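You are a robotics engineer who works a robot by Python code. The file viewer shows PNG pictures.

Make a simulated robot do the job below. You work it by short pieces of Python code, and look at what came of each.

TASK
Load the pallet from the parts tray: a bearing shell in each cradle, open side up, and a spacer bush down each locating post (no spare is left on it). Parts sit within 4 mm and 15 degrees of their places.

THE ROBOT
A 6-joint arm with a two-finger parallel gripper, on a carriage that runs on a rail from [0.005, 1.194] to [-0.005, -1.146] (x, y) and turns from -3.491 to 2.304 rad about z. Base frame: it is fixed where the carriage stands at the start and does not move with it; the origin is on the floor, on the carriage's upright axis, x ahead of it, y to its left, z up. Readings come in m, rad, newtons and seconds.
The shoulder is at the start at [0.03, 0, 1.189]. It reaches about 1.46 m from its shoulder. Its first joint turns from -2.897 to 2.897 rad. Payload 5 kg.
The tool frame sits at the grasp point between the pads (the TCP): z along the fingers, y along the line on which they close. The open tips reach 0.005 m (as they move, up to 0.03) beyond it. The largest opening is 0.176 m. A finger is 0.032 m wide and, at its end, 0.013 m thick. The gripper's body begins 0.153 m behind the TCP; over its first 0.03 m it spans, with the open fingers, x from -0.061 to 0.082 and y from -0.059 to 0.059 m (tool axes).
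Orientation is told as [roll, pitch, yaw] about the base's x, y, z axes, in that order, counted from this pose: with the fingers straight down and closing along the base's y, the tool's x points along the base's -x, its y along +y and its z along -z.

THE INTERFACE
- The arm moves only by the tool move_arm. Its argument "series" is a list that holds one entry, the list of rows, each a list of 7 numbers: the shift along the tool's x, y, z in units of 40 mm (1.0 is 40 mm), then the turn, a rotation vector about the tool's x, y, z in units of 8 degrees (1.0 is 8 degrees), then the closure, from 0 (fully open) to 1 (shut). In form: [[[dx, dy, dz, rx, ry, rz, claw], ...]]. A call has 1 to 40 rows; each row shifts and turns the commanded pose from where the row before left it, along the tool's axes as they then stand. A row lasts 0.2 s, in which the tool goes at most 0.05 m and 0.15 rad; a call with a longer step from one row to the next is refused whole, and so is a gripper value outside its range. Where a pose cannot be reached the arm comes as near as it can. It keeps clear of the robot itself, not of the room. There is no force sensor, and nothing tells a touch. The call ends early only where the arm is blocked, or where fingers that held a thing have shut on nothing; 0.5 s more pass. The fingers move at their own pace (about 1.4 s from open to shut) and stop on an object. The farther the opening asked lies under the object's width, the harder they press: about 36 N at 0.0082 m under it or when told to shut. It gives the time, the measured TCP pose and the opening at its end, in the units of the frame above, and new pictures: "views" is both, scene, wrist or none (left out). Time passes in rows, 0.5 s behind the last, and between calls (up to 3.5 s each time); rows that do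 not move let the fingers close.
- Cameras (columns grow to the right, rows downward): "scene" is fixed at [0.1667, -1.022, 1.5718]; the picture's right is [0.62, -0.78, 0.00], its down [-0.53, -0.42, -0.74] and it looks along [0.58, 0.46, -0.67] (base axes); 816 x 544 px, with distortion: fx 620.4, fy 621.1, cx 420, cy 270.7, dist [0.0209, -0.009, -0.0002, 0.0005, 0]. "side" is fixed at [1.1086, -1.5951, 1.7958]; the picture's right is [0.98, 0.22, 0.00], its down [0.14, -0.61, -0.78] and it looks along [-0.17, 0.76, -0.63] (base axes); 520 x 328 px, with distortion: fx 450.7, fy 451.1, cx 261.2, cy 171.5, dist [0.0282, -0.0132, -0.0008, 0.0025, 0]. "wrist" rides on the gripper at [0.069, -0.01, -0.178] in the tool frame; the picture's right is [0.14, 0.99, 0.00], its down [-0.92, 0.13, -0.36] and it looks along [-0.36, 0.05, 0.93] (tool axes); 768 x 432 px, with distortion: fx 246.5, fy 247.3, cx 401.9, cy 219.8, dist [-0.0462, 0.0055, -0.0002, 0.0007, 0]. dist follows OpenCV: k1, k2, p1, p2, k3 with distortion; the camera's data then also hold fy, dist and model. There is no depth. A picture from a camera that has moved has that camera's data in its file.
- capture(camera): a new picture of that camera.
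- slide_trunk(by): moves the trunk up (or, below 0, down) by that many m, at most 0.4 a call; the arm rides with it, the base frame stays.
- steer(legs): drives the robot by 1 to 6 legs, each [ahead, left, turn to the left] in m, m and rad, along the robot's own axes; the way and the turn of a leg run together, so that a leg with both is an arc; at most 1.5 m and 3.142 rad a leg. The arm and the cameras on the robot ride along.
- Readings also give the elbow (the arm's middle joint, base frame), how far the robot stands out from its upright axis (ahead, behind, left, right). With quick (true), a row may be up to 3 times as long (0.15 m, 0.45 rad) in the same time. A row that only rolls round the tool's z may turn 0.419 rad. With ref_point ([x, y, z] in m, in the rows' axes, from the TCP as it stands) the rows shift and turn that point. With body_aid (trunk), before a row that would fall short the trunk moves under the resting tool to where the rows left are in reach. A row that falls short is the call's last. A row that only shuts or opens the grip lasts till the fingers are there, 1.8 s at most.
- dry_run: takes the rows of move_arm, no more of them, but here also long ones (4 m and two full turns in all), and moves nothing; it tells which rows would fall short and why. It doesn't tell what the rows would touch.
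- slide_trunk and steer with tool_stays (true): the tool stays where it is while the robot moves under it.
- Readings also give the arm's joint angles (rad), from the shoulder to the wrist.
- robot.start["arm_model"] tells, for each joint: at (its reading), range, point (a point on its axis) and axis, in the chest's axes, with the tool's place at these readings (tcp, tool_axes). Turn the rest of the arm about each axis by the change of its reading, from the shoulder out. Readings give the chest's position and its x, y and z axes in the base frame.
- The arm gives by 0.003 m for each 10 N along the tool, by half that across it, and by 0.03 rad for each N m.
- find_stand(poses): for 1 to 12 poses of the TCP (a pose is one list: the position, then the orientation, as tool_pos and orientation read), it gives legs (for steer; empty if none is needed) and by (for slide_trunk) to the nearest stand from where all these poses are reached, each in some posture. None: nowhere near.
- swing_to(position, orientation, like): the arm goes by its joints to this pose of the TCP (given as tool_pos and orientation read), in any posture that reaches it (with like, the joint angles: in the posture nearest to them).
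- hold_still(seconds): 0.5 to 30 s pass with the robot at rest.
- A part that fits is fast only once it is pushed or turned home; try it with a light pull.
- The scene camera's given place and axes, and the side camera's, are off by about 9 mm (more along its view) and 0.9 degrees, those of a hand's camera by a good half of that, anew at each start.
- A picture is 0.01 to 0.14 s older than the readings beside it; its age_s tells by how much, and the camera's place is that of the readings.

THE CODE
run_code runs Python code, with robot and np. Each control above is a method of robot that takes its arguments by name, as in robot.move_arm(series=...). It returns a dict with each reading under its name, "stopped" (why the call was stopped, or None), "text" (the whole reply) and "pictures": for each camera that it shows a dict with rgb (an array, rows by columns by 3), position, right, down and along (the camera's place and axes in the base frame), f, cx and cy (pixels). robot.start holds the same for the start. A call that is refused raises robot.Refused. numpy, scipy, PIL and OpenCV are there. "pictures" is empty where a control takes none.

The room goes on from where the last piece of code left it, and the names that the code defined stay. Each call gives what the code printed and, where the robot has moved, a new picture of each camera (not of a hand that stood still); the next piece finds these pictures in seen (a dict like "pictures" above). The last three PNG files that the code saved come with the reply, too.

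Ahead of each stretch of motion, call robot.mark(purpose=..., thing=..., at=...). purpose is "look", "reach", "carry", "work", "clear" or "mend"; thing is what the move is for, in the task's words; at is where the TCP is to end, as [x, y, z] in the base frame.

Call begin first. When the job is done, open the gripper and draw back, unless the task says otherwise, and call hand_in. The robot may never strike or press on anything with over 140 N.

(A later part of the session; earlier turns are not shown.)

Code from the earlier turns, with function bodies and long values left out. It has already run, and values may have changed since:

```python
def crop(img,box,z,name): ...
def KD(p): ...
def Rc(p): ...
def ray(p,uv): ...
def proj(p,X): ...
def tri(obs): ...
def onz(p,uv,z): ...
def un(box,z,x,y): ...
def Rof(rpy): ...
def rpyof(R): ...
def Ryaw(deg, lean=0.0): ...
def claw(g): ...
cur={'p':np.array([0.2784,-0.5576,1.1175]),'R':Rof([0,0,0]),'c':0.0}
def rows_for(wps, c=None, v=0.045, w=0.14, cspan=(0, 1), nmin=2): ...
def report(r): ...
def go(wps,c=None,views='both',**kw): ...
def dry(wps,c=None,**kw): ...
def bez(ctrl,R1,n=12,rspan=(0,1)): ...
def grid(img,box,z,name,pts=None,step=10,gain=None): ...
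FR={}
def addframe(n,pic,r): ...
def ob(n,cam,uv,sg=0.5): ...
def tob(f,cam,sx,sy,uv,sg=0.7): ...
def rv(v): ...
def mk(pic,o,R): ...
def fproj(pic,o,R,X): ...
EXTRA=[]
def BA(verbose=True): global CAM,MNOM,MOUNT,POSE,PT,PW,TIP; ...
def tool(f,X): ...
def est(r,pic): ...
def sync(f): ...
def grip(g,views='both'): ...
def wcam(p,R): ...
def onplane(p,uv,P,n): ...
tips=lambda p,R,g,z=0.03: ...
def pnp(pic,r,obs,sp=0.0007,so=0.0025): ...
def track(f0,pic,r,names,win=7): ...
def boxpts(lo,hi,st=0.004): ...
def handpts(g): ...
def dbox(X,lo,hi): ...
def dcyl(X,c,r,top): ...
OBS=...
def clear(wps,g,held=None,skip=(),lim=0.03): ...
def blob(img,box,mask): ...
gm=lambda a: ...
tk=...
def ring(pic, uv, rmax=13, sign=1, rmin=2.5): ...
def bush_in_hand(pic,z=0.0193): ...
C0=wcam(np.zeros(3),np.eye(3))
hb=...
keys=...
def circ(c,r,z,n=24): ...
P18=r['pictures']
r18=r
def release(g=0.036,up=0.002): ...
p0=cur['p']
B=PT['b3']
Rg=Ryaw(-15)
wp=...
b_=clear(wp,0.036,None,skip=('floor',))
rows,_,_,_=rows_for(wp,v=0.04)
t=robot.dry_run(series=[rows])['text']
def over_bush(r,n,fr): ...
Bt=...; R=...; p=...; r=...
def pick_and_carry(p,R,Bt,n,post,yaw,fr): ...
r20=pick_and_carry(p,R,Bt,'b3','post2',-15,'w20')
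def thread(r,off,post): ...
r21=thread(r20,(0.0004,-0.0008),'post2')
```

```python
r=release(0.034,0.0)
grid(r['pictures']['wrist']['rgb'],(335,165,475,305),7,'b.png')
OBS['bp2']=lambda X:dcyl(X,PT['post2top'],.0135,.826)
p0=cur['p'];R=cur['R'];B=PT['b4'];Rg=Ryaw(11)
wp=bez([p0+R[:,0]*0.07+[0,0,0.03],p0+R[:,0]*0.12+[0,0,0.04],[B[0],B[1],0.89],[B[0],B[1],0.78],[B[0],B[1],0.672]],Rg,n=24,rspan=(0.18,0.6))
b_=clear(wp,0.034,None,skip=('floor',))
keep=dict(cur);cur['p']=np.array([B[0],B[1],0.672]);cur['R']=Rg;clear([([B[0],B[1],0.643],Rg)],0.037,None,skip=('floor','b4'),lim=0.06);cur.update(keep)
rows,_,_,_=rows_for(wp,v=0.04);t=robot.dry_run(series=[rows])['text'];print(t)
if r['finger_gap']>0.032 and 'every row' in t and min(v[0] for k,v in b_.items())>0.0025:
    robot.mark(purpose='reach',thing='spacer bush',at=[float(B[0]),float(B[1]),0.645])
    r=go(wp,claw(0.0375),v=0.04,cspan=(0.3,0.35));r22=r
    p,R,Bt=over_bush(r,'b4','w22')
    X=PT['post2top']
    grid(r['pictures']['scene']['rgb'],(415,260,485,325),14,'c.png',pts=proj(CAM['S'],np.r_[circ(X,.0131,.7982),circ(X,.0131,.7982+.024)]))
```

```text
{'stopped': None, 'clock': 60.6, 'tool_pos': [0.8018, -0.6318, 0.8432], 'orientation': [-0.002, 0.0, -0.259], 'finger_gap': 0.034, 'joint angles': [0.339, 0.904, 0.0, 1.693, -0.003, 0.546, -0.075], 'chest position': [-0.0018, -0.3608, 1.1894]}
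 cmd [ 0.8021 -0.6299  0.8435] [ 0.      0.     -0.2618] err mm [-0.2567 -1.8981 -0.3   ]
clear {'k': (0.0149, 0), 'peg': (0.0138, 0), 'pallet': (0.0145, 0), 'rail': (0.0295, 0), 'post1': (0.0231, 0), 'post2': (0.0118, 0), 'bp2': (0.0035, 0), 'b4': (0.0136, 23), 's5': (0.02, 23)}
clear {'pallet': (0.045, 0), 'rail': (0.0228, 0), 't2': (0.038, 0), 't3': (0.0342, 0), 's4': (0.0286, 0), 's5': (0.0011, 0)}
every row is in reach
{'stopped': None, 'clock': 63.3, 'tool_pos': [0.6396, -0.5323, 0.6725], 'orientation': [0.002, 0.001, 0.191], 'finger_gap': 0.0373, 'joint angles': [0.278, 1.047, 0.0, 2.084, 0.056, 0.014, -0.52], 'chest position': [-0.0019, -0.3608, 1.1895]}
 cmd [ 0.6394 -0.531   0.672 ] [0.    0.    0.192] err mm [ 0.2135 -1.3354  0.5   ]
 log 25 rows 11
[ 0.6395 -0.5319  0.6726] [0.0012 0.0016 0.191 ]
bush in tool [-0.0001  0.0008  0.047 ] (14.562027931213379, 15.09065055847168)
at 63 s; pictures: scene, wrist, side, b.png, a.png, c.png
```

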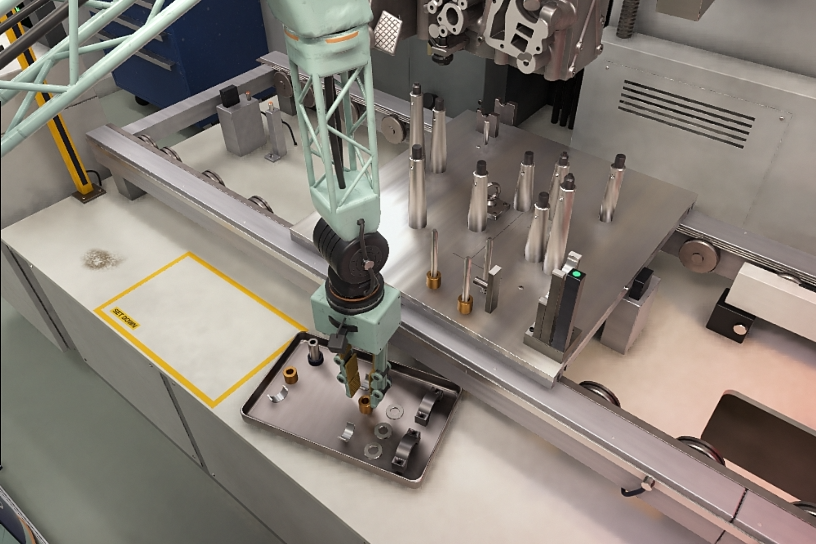

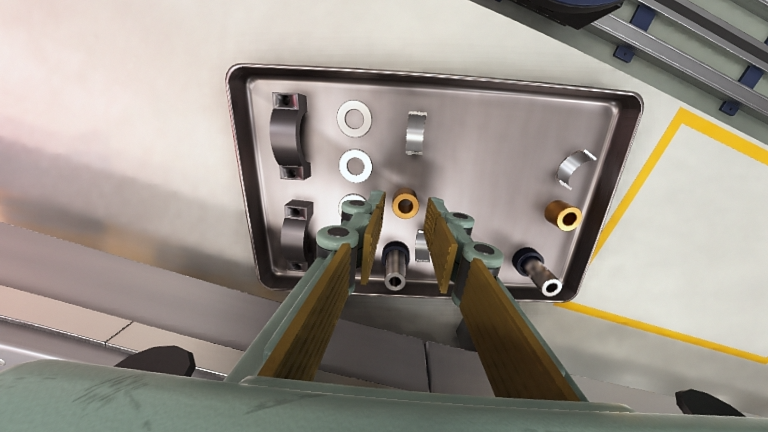

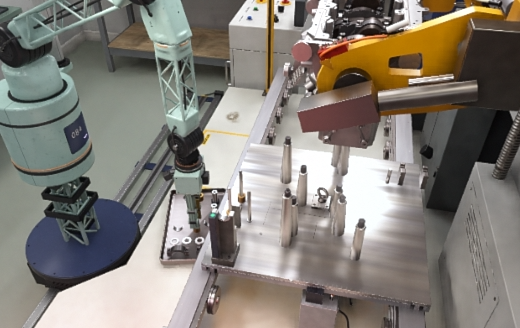

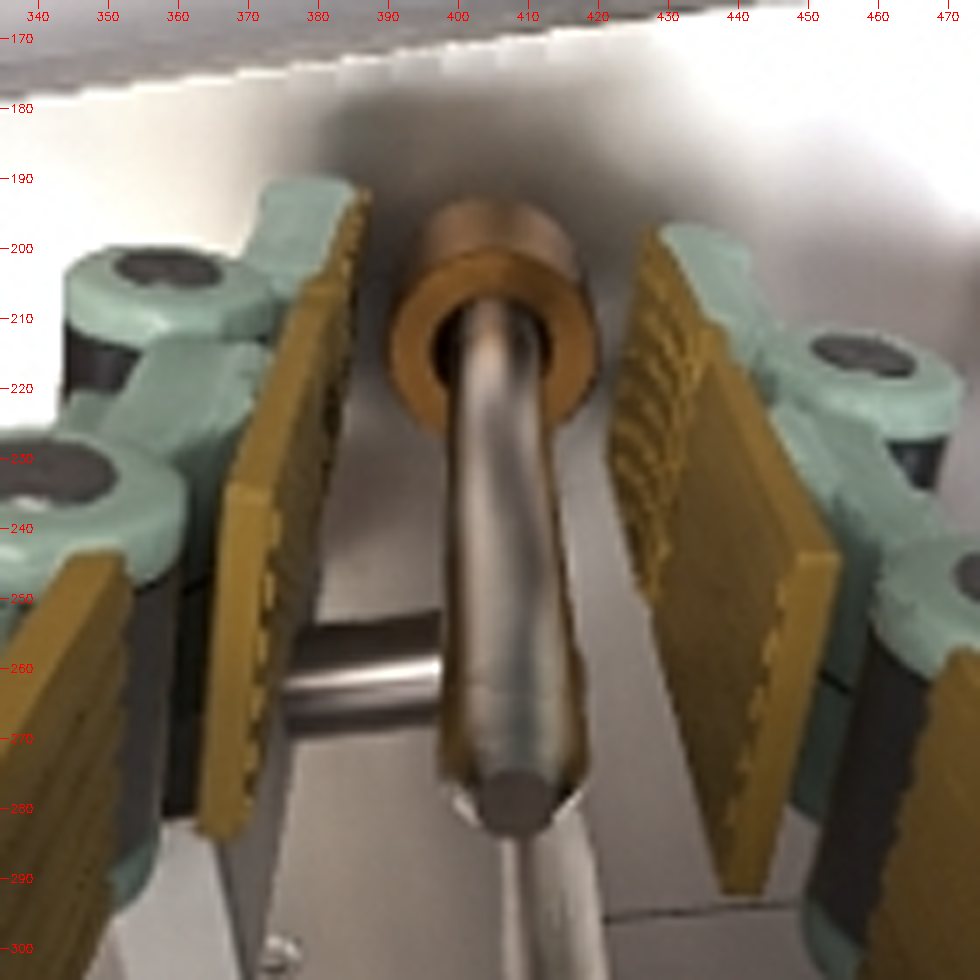

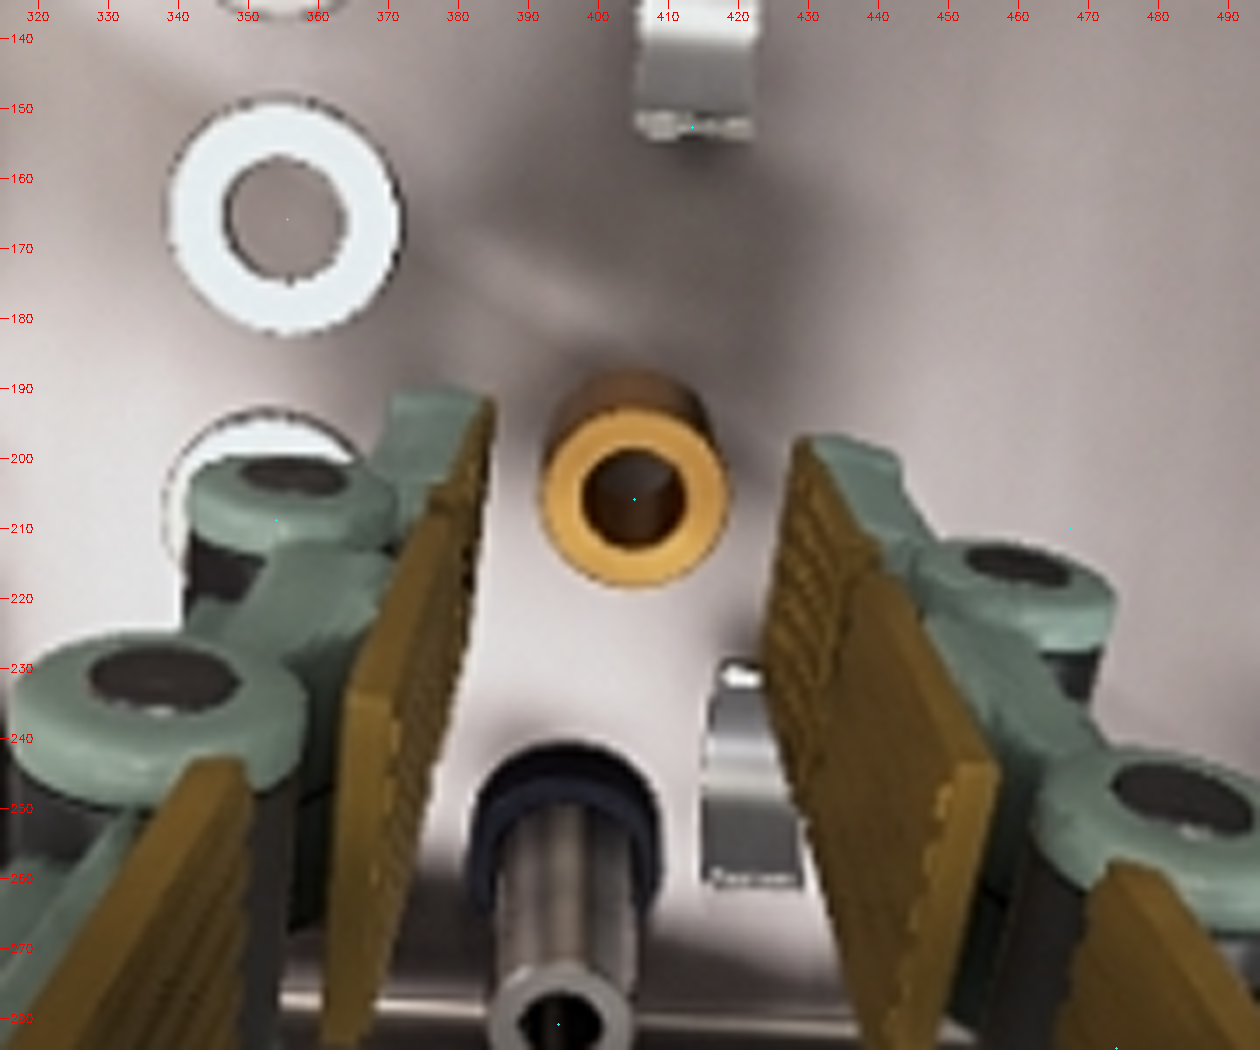

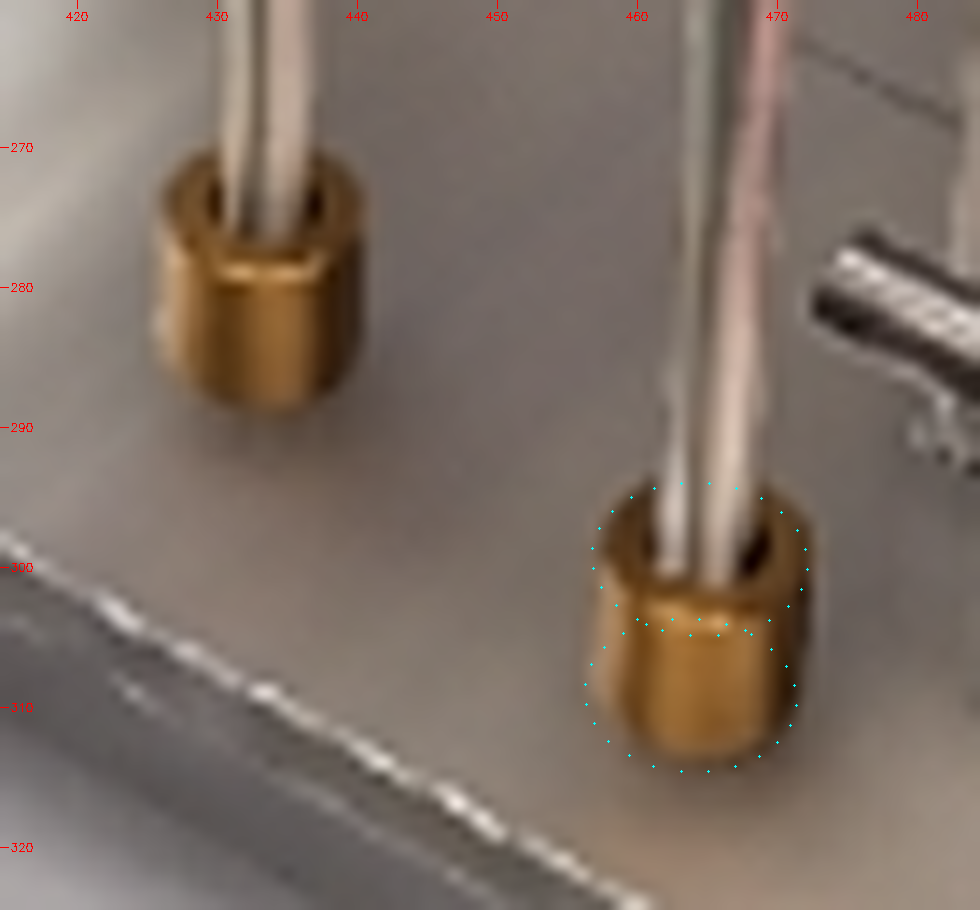

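```python
C=wcam(p,R)
print('s5 near rim in tool',[(onz(C,un((315,135),7,*q),z)-p)@R for q in[(722,662),(722,676)] for z in(0.615,0.619)])
keep=dict(cur);cur['p']=p.copy();dry([(p+R@(Bt-[0,0,0.0193]),cur['R'])],v=0.018);cur.update(keep)
pic=r21['pictures']['wrist'];C=wcam(*est(r21,pic))
pg_=np.array([[0.8336+0.006*np.cos(t),y,0.8453+0.006*np.sin(t)] for y in(-0.64,-0.652) for t in np.linspace(0,6.28,16)])
grid(pic['rgb'],(335,230,450,380),7,'a.png',pts=proj(C,np.r_[pg_,[PT[k] for k in keys]]))
for yaw in(6,9,11,13,15):
    X=PT['post3top'];cur['p']=np.array([X[0],X[1],0.97]);cur['R']=Ryaw(yaw)
    print(yaw,end=' ');clear([([X[0]+0.0006,X[1],0.843],Ryaw(yaw))],0.033,None,skip=('post3','pallet'),lim=0.05)
cur.update(keep)
```

```text
s5 near rim in tool [array([-0.0267,  0.0179,  0.0576]), array([-0.0251,  0.0173,  0.0536]), array([-0.029 ,  0.0182,  0.0576]), array([-0.0273,  0.0177,  0.0536])]
3 every row is in reach
6 clear {'k': (0.005, 0), 'post2': (0.0394, 0), 'post1': (0.0348, 0), 'peg': (0.0074, 0), 'pin4': (0.0338, 0), 'bp2': (0.0331, 0), 'bp1': (0.0371, 0), 'rail': (0.03, 0)}
9 clear {'k': (0.0062, 0), 'post2': (0.0383, 0), 'post1': (0.0342, 0), 'peg': (0.0084, 0), 'pin4': (0.0322, 0), 'bp2': (0.0321, 0), 'bp1': (0.0369, 0), 'rail': (0.0293, 0)}
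11 clear {'k': (0.007, 0), 'post2': (0.0377, 0), 'post1': (0.0339, 0), 'peg': (0.0085, 0), 'pin4': (0.0315, 0), 'bp2': (0.0315, 0), 'bp1': (0.0369, 0), 'rail': (0.0289, 0)}
13 clear {'k': (0.008, 0), 'post2': (0.0371, 0), 'post1': (0.0338, 0), 'peg': (0.0077, 0), 'pin4': (0.031, 0), 'bp2': (0.0309, 0), 'bp1': (0.0371, 0), 'rail': (0.0285, 0)}
15 clear {'k': (0.0089, 0), 'post2': (0.0365, 0), 'post1': (0.0339, 0), 'peg': (0.0069, 0), 'pin4': (0.0309, 0), 'bp2': (0.0303, 0), 'bp1': (0.0373, 0), 'rail': (0.0282, 0)}
at 63 s; pictures: scene, wrist, side, a.png
```

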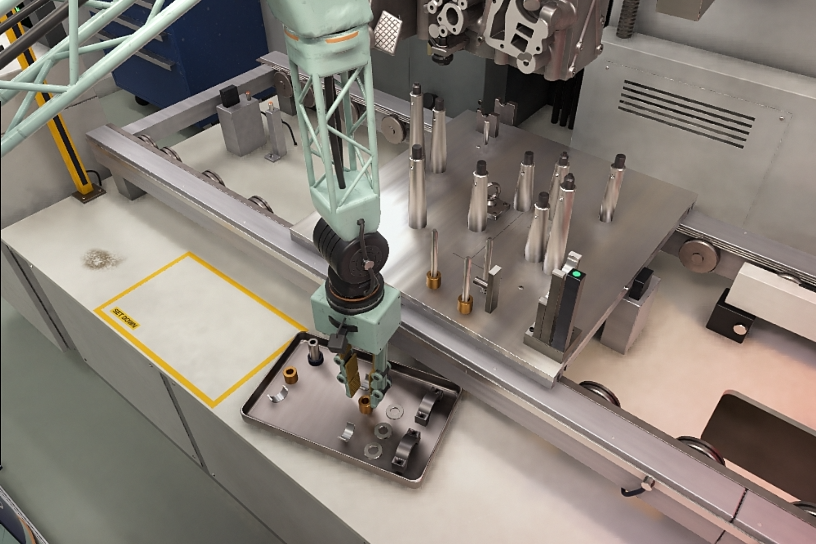

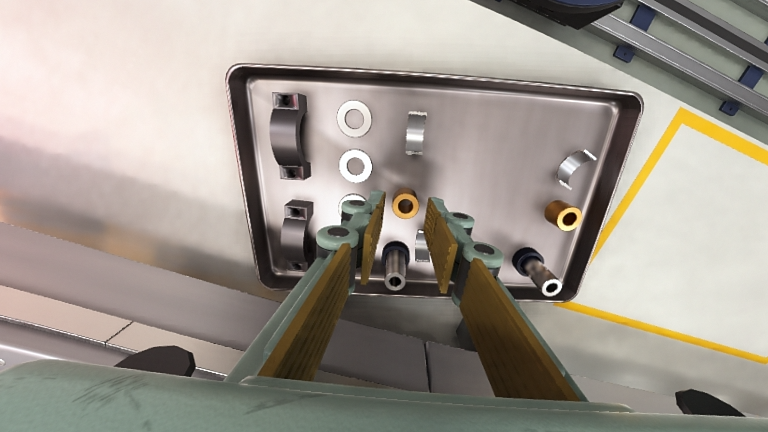

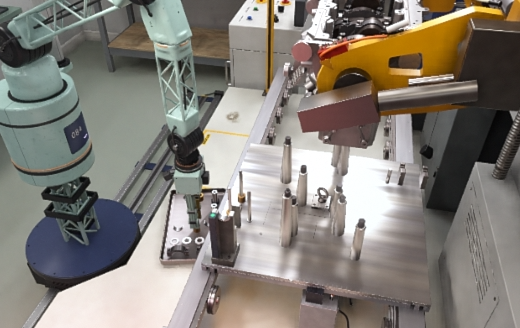

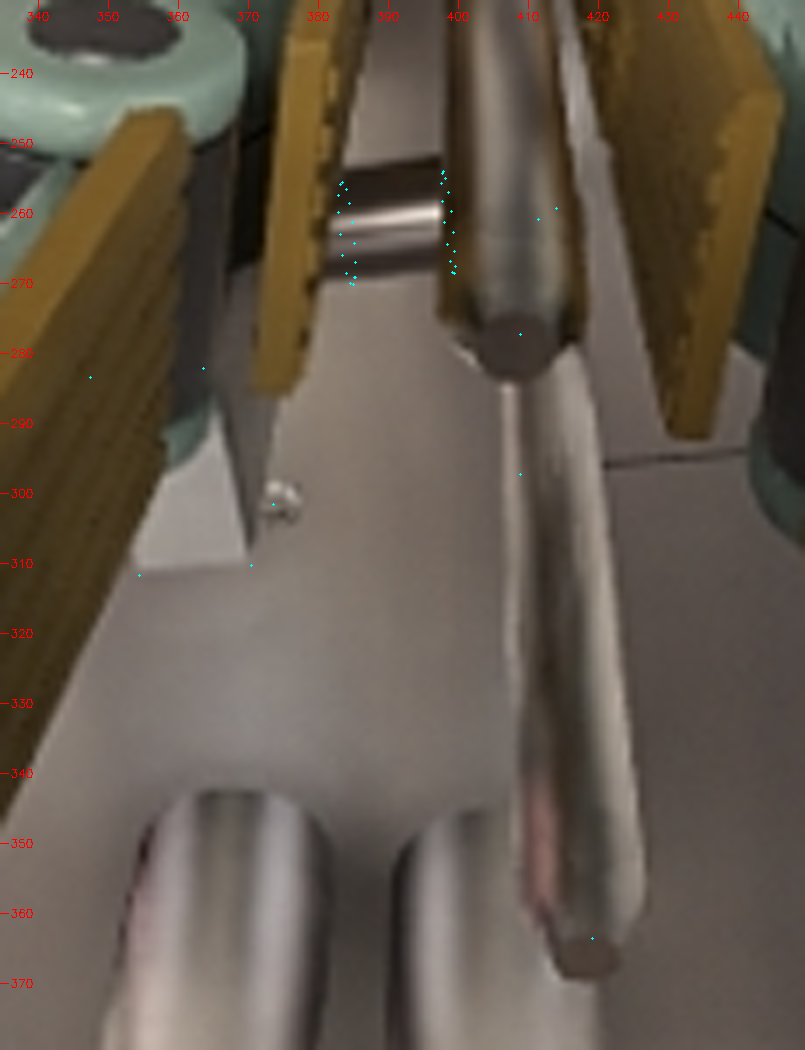

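```python
OBS['s5']=lambda X:np.minimum(dcyl(X,[.668,-.501],.009,.62),dcyl(X,[.69,-.495],.009,.62))
r23=pick_and_carry(p,R,Bt,'b4','post3',12,'w23')
```

```text
{'stopped': None, 'clock': 64.2, 'tool_pos': [0.6383, -0.5316, 0.6439], 'orientation': [0.002, 0.003, 0.191], 'finger_gap': 0.0373, 'joint angles': [0.276, 1.091, 0.0, 2.065, 0.033, -0.012, -0.496], 'chest position': [-0.0017, -0.3609, 1.1894]}
 cmd [ 0.6393 -0.5311  0.6449] [0.    0.    0.192] err mm [-1.021  -0.5007 -1.    ]
 log 26 rows 3
{'stopped': None, 'clock': 65.3, 'tool_pos': [0.6382, -0.5315, 0.6439], 'orientation': [0.0, 0.001, 0.191], 'finger_gap': 0.0256, 'joint angles': [0.276, 1.091, 0.0, 2.065, 0.033, -0.012, -0.497], 'chest position': [-0.0018, -0.3608, 1.1894]}
 cmd [ 0.6393 -0.5311  0.6449] [0.    0.    0.192] err mm [-1.121  -0.4007 -1.    ]
in hand [0.0001 0.     0.0193] (16.08783721923828, 17.417329788208008) grip z [ 0.639  -0.5315  0.6448]
clear {'rail': (0.0295, 0), 's4': (0.0264, 0), 's5': (0.0091, 0), 'post3': (0.01, 23)}
every row is in reach
{'stopped': None, 'clock': 68.7, 'tool_pos': [0.865, -0.631, 0.9759], 'orientation': [0.001, 0.002, 0.208], 'finger_gap': 0.0256, 'joint angles': [0.316, 0.82, 0.0, 1.506, 0.0, 0.819, -0.522], 'chest position': [-0.0015, -0.361, 1.1893]}
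 cmd [ 0.8634 -0.6307  0.9767] [0.     0.     0.2094] err mm [ 1.5995 -0.2741 -0.8199]
 log 28 rows 15
[ 0.8653 -0.6308  0.9763] [0.0004 0.0021 0.2074] post top in tool [0.0018 0.0004 0.0596]
at 69 s; pictures: scene, wrist, side, b.png, a.png, c.png
```

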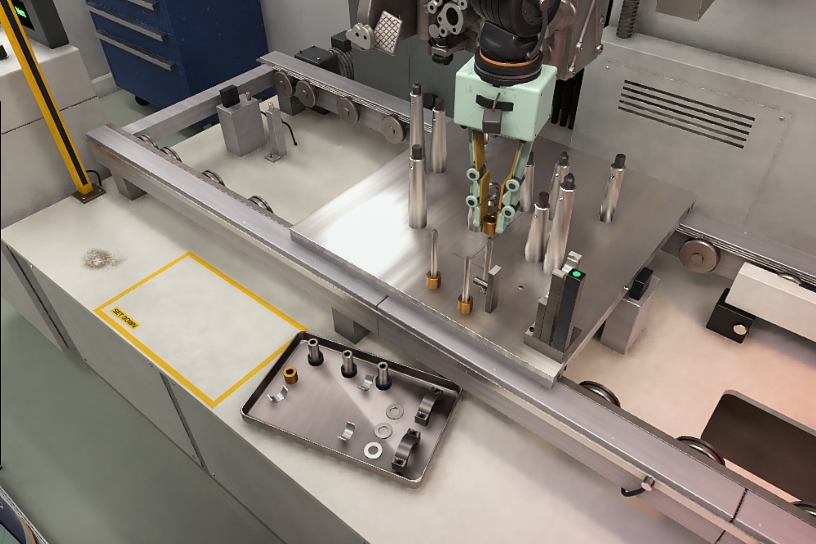

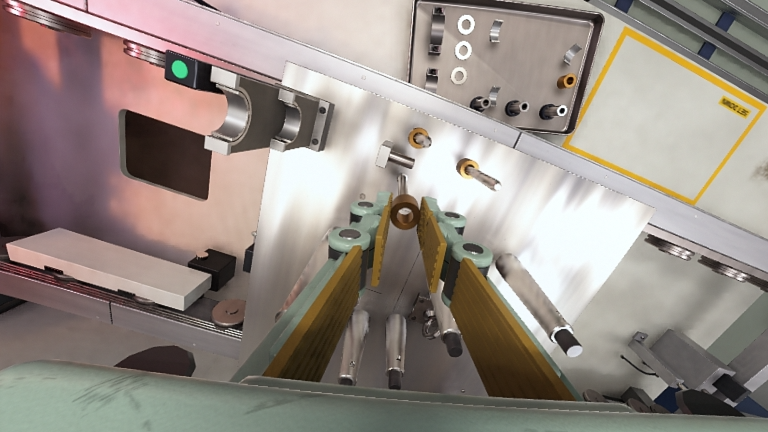

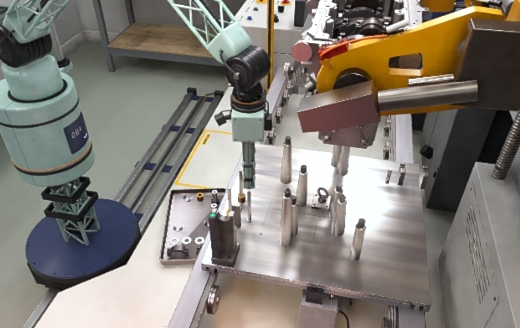

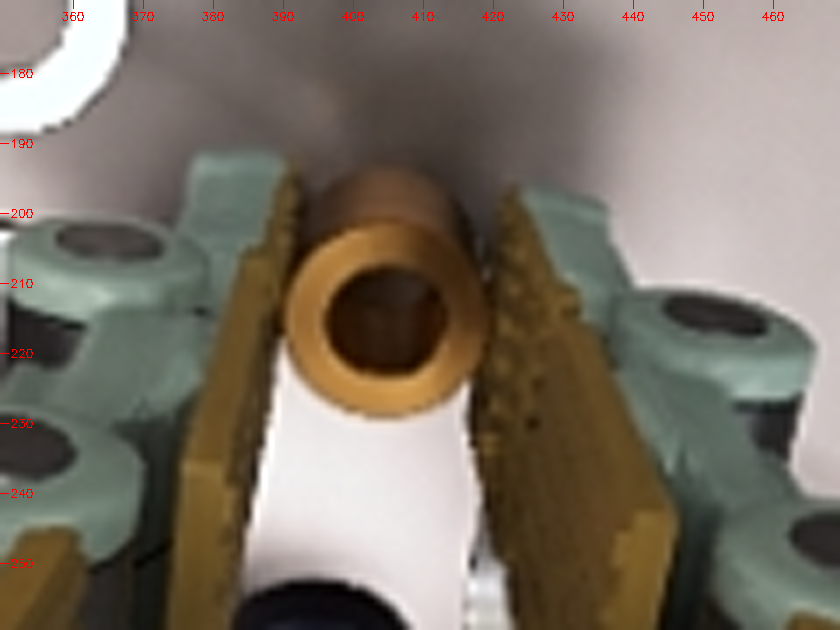

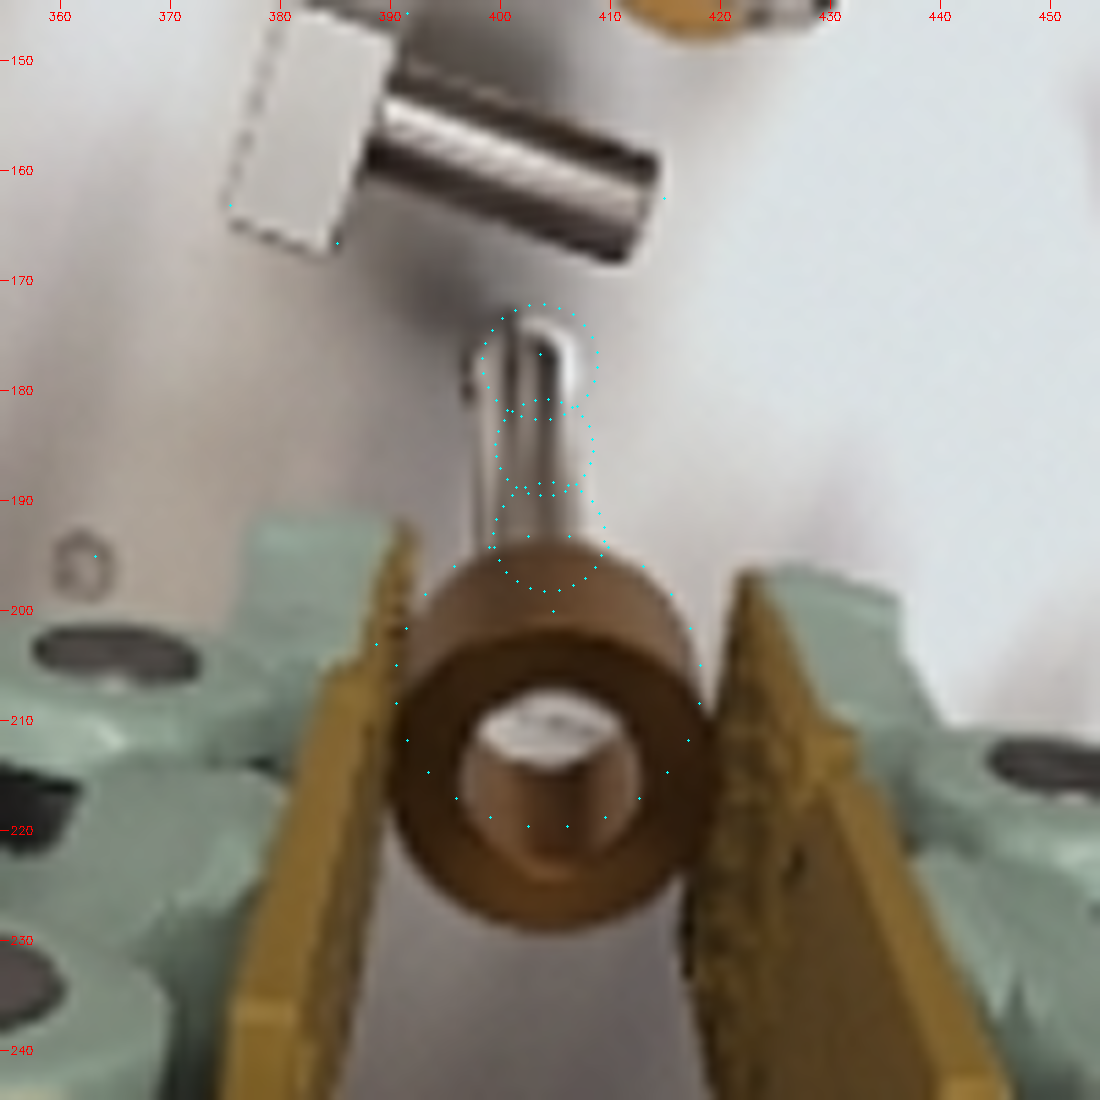

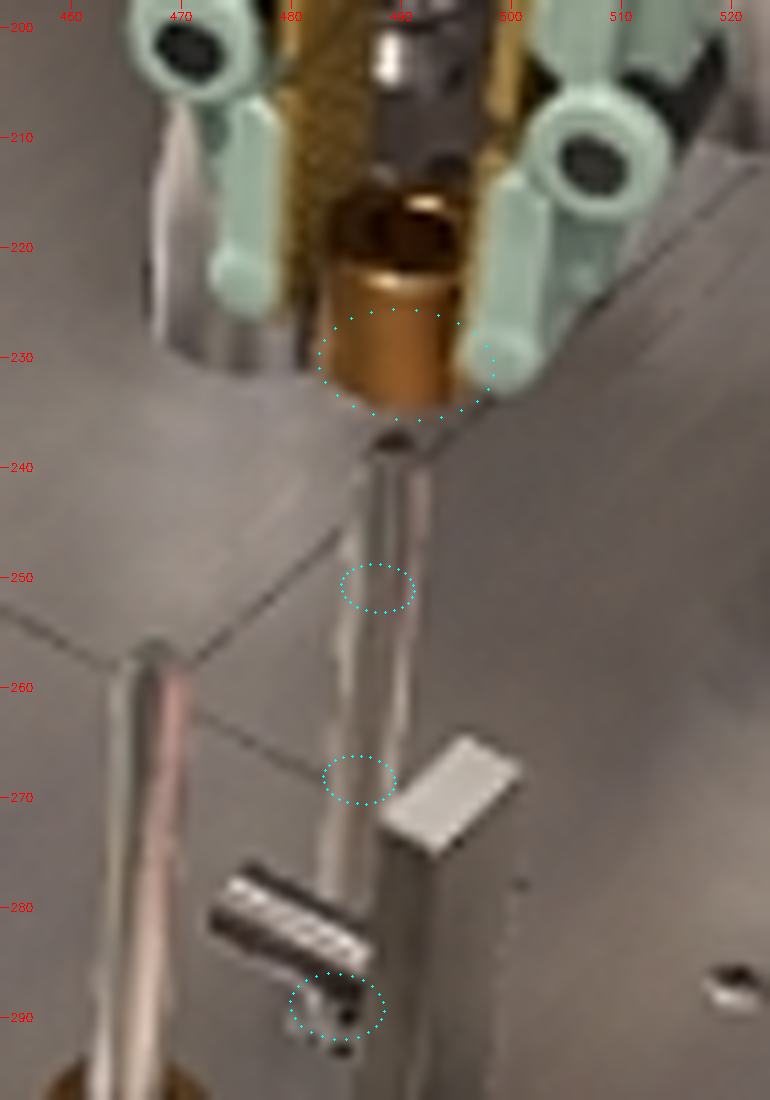

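```python
pic=r23['pictures']['wrist'];p,R=est(r23,pic);C=wcam(p,R);a=(355,145)
o=[('hole',un(a,11,83,567)),('k4',un(a,11,332,257)),('k3',un(a,11,222,220)),('green',blob(pic['rgb'],(168,56,192,82),gm))]
for n in('bolt1','bolt2','b1','t1','t2','t3'):
    c_,ax=ring(pic,proj(C,PT[n])[0]+[-1,1],5.5,rmin=1.2);o.append((n,c_))
for n,u in o: print(n,np.array(u)-proj(C,PT[n])[0])
p,R=pnp(pic,r23,o);C=wcam(p,R);T=PT['post3top']
foot=onz(C,un(a,11,520,368),0.80);print('foot',foot,'T',T)
print('top in tool',(T-p)@R,'via foot',(np.r_[foot[:2],T[2]]-p)@R,'shaft',(onz(C,un(a,11,528,530),0.885)-p)@R)
M=np.r_[circ(T,0.0076,0.80),circ(T,0.0056,0.85),circ(T,0.0056,0.89)]
grid(pic['rgb'],(355,120,510,240),8,'a.png',pts=proj(C,np.r_[M,[PT[k] for k in keys]]))
grid(pic['rgb'],(195,60,345,165),8,'b.png')
```

```text
hole [-1.0854  0.9599]
k4 [-0.4753  1.2553]
k3 [-0.7015  1.3848]
green [4.4753 5.2703]
bolt1 [-0.4607  2.2877]
bolt2 [-0.6026  1.8241]
b1 [-4.0464  1.9972]
t1 [-1.2836  1.9905]
t2 [-3.1286  1.6766]
t3 [-2.4936  1.7423]
pnp rms px 0.5636470499185222 [-0.0022  0.0001  0.0043  0.0044  0.0037 -0.0006]
foot [ 0.8628 -0.6317  0.8   ] T [ 0.8633 -0.6307  0.9167]
top in tool [-0.0005 -0.0004  0.0639] via foot [ 0.0002 -0.0013  0.0639] shaft [-0.0002 -0.0014  0.0956]
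at 69 s; pictures: a.png, b.png
```

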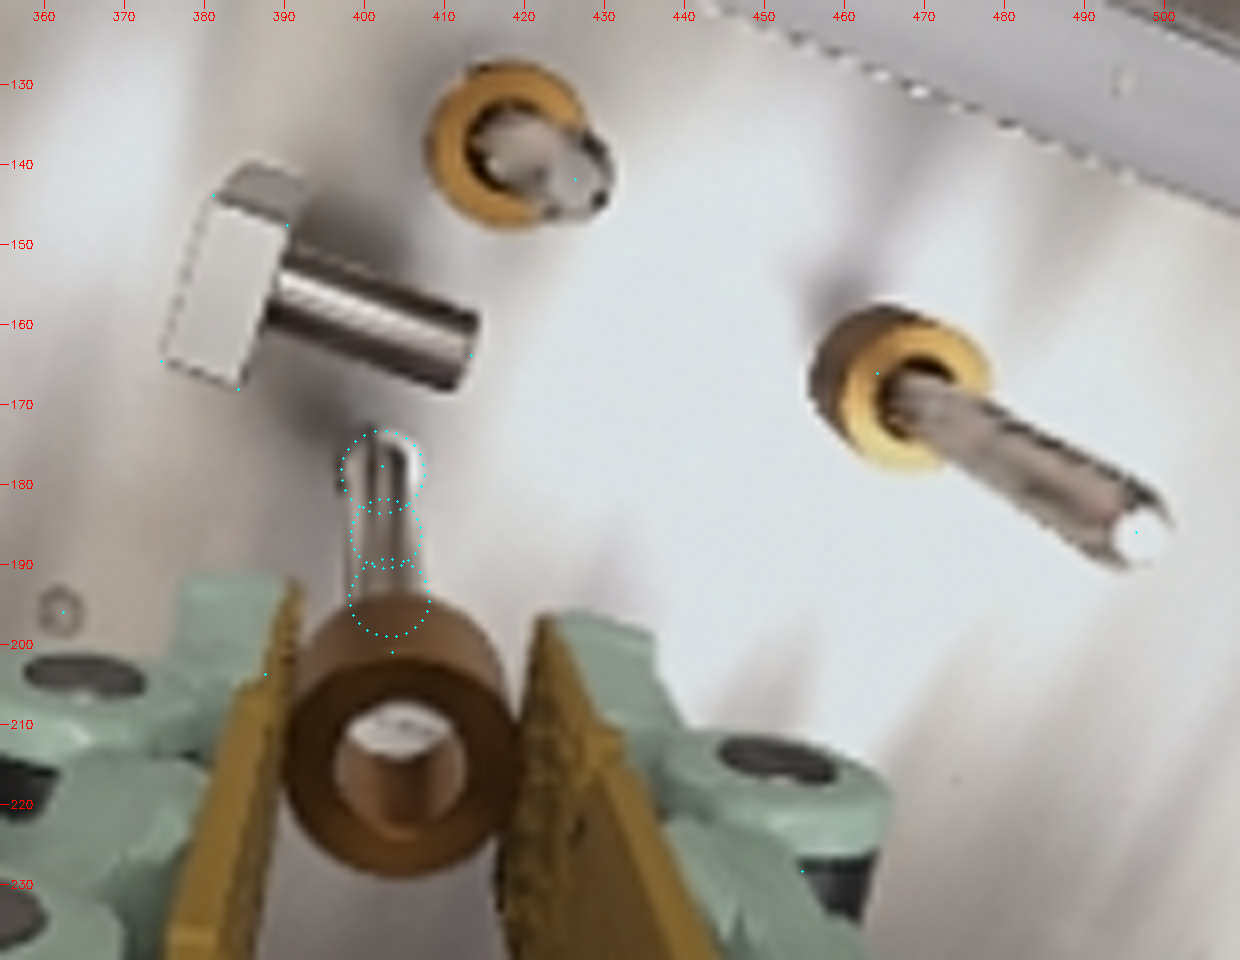

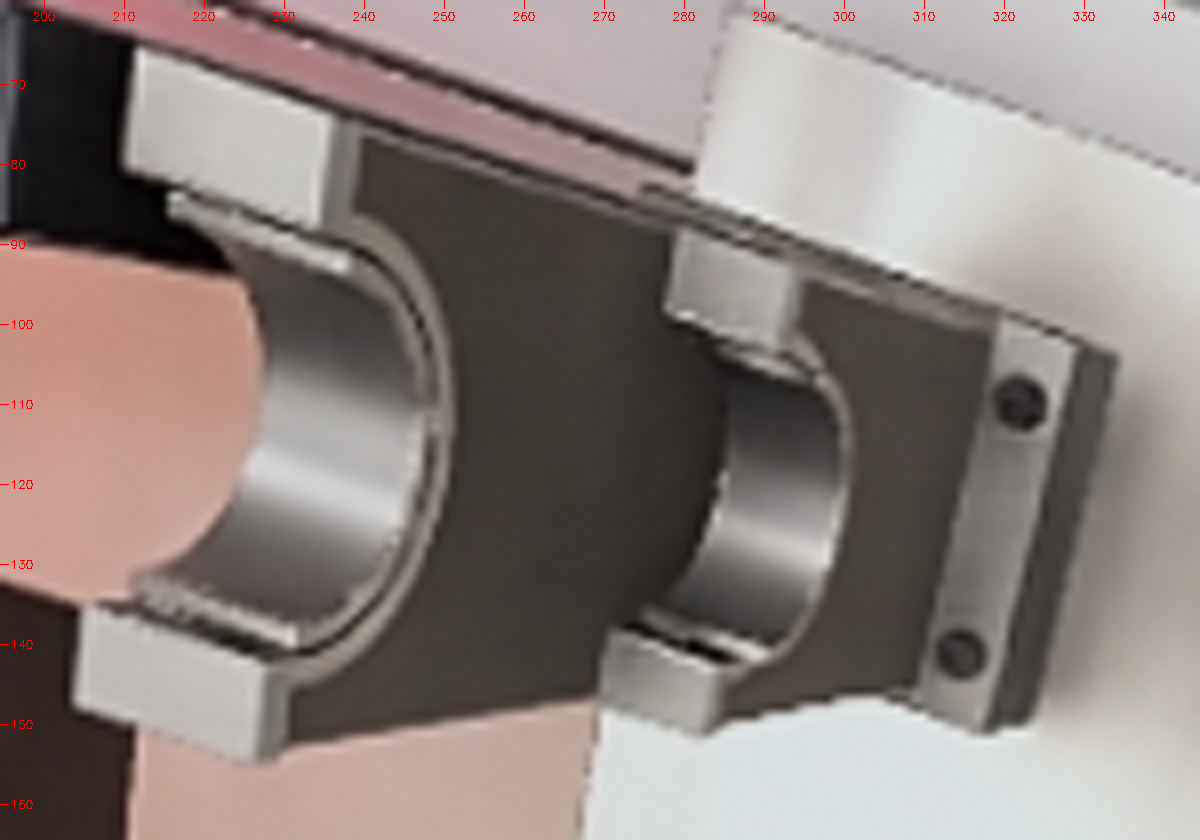

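```python
r24=robot.capture(camera='wrist');pic=r24['pictures']['wrist'];print(r24['text'],r23['pictures']['wrist']['age_s'])
if 'tool_pos' not in r24: r24={**r23,'pictures':r24['pictures']}
p,R=est(r24,pic);C=wcam(p,R)
o=[('green',blob(pic['rgb'],(160,50,195,85),gm))]
for n in('bolt1','bolt2','b1','t1','t2','t3'):
    c_,ax=ring(pic,proj(C,PT[n])[0]+[-1,1],5.5,rmin=1.2);o.append((n,c_))
for n,u in o: print(n,np.array(u)-proj(C,PT[n])[0])
p,R=pnp(pic,r24,o);C=wcam(p,R)
print('top in tool',(T-p)@R)
grid(pic['rgb'],(355,120,510,240),8,'a.png',pts=proj(C,np.r_[M,[PT[k] for k in keys]]))
Mb=np.r_[M,p+circ([0,0],0.0131,0.0433)@R.T]
grid(seen['side']['rgb'],(228,165,268,230),14,'b.png',pts=proj(CAM['D'],Mb))
grid(seen['scene']['rgb'],(455,197,525,297),11,'c.png',pts=proj(CAM['S'],Mb))
```

```text
taken 0.132
green [4.3965 5.2644]
bolt1 [-0.4671  2.2803]
bolt2 [-0.6086  1.8367]
b1 [-4.0574  1.9946]
t1 [-1.2843  2.0011]
t2 [-3.1214  1.68  ]
t3 [-2.4932  1.7483]
pnp rms px 0.6304669912393093 [-0.0025  0.0004  0.0044  0.0038  0.003  -0.0001]
top in tool [-0.0006 -0.0007  0.064 ]
at 69 s; pictures: a.png, b.png, c.png
```

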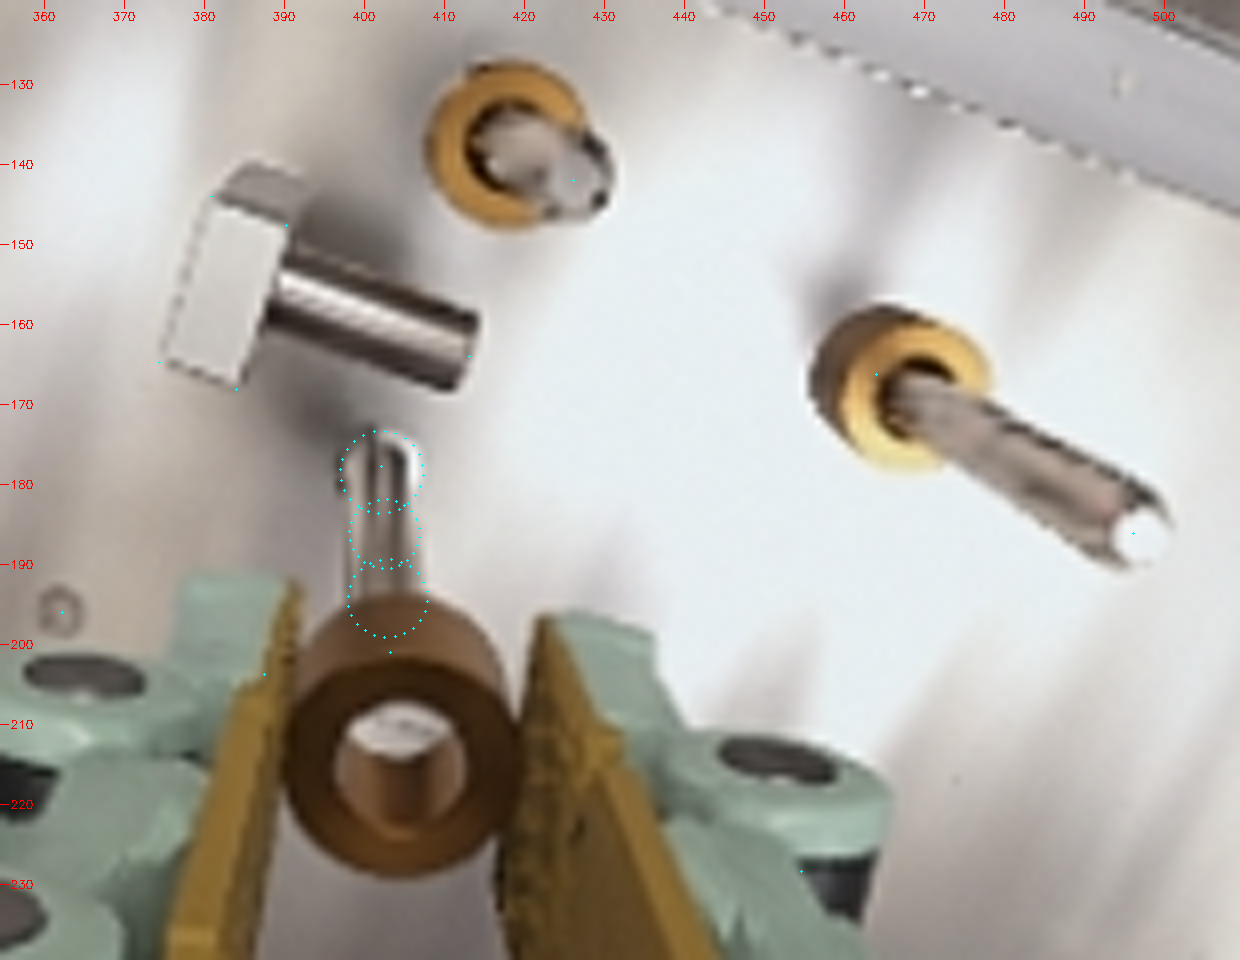

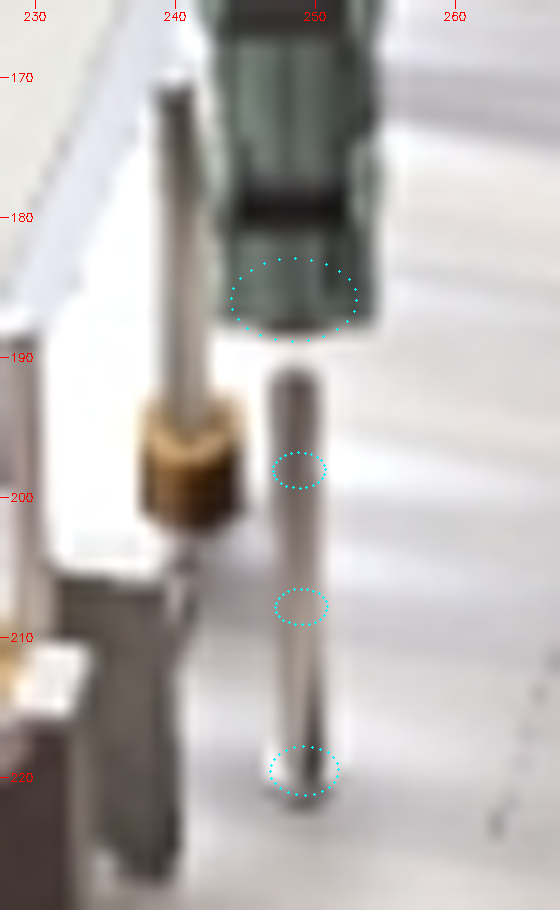

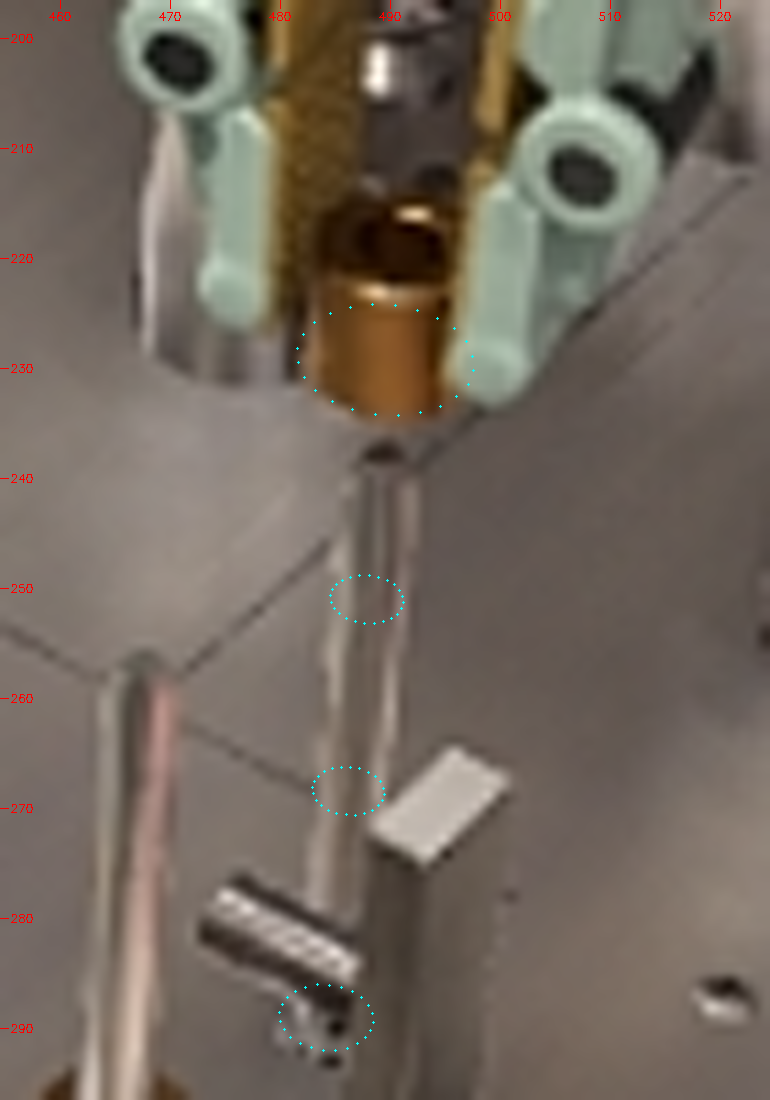

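```python
for n,u in o: ob(n,'w23',u,0.4)
a=(355,145)
for n,q in dict(hole=(83,567),k4=(332,257),k3=(222,220),post3bot=(520,366)).items(): ob(n,'w23',un(a,11,*q),0.5)
for n,q in dict(post1top=(1140,535),post2top=(580,178)).items(): ob(n,'w23',un((355,120),8,*q),0.45)
addframe('w21',r21['pictures']['wrist'],r21)
for n,q in dict(post2top=(515,345),post3top=(586,958),hole=(280,500),k4=(248,563),k3=(134,570)).items(): ob(n,'w21',un((335,230),7,*q),0.5)
addframe('w18',P18['wrist'],r18);ob('post1top','w18',un((355,165),8,428,998),0.4)
for fr in('w18','w21'):
    pc=FR[fr]['pic'];Cc=wcam(*est(r18 if fr=='w18' else r21,pc))
    for n in('b4','t2','t3'):
        c_,ax=ring(pc,proj(Cc,PT[n])[0],7.5,rmin=1.5);ob(n,fr,c_,0.5)
EXTRA.append(lambda D:(D['post3top'][:2]-D['post3bot'][:2])/0.0003)
BA([k for k in PT if k[:4] in('post','hole') or k in('green','b4','k4','k3','Tnip','Lnip','peg')])
print(POSE['w23'][0],rpyof(POSE['w23'][1]),tool('w23',PT['post3top']))
C0=wcam(np.zeros(3),np.eye(3));print('bush',onz(C0,un(a,11,551,783),0.6448-PT['b4'][2]))
```

```text
S rms 0.37 []
D rms 0.26 []
w0 rms 0.2 []
w1 rms 0.43 [('s4a', array([-0.2,  1.4]))]
w3 rms 0.15 []
w5 rms 0.23 []
w6 rms 0.19 []
w9 rms 0.1 []
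w11 rms 0.19 []
w14 rms 0.11 []
w16 rms 0.33 []
w23 rms 0.44 [('t1', array([-1.8, -0.4]))]
w21 rms 0.26 []
w18 rms 0.08 []
corr [[ 0.0036 -0.007   0.0073 -0.006   0.0084 -0.0094]
 [-0.0011  0.0008  0.0021 -0.0012 -0.0055 -0.0016]
 [ 0.001  -0.0033  0.0005 -0.0031  0.0067  0.0065]] [ 0.0005 -0.001   0.0002] sd mount [0.0004 0.0004 0.0008 0.0015 0.0014 0.0015]
tip {'w0': 0.0049, 'w1': 0.0299, 'w3': 0.0299, 'w5': 0.03, 'w6': 0.031, 'w9': 0.0305, 'w11': 0.0313} [0.0158 0.    ]
post1top [ 0.817  -0.5518  0.9259] [0.5 0.5 1. ]
post1bot [ 0.817  -0.5518  0.7979] [0.5 0.5 1.2]
post2top [ 0.8018 -0.6301  0.9182] [0.4 0.4 1.1]
post3top [ 0.8628 -0.6313  0.919 ] [0.5 0.4 1. ]
post3bot [ 0.8628 -0.6314  0.797 ] [0.5 0.5 2.1]
green [ 0.8099 -0.807   0.9786] [0.5 0.6 0.9]
hole [ 0.9086 -0.6785  0.7975] [0.6 0.5 1.1]
b4 [ 0.6396 -0.5311  0.6248] [0.5 0.5 1. ]
Tnip [ 0.811  -0.7739  0.9701] [0.7 0.6 1. ]
Lnip [ 0.8117 -0.7611  0.9024] [0.6 0.5 1.1]
k3 [ 0.8424 -0.6709  0.8896] [0.5 0.4 1. ]
k4 [ 0.8426 -0.6599  0.8897] [0.5 0.4 1. ]
peg [ 0.833  -0.6273  0.8458] [0.7 0.7 2.6]
[ 0.8634 -0.631   0.9791] [0.0046 0.005  0.2068] [ 0.0004 -0.0005  0.0602]
bush [-0.0004  0.0001  0.02  ]
at 69 s; pictures: none, as the robot has not moved
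```

```python
r25=thread(r23,(0.0009,-0.0009),'post3')
```

```text
clear {'k': (0.0082, 0), 'peg': (0.0076, 0), 'pallet': (0.01, 0), 'rail': (0.028, 0)}
{'stopped': None, 'clock': 69.9, 'tool_pos': [0.8635, -0.6315, 0.9483], 'orientation': [-0.002, -0.003, 0.207], 'finger_gap': 0.0256, 'joint angles': [0.318, 0.846, 0.0, 1.524, 0.0, 0.77, -0.524], 'chest position': [-0.0019, -0.3608, 1.1894]}
 cmd [ 0.8646 -0.632   0.947 ] [0.     0.     0.2094] err mm [-1.0604  0.5257  1.3352]
 log 29 rows 4
{'stopped': None, 'clock': 71.7, 'tool_pos': [0.8636, -0.6338, 0.844], 'orientation': [-0.004, -0.005, 0.207], 'finger_gap': 0.0256, 'joint angles': [0.318, 0.958, 0.0, 1.536, 0.0, 0.646, -0.524], 'chest position': [-0.002, -0.3608, 1.1894]}
 cmd [ 0.8646 -0.632   0.8435] [0.     0.     0.2094] err mm [-0.9604 -1.7743  0.5   ]
 log 30 rows 7
at 72 s; pictures: scene, wrist, side, a.png, b.png, c.png
```

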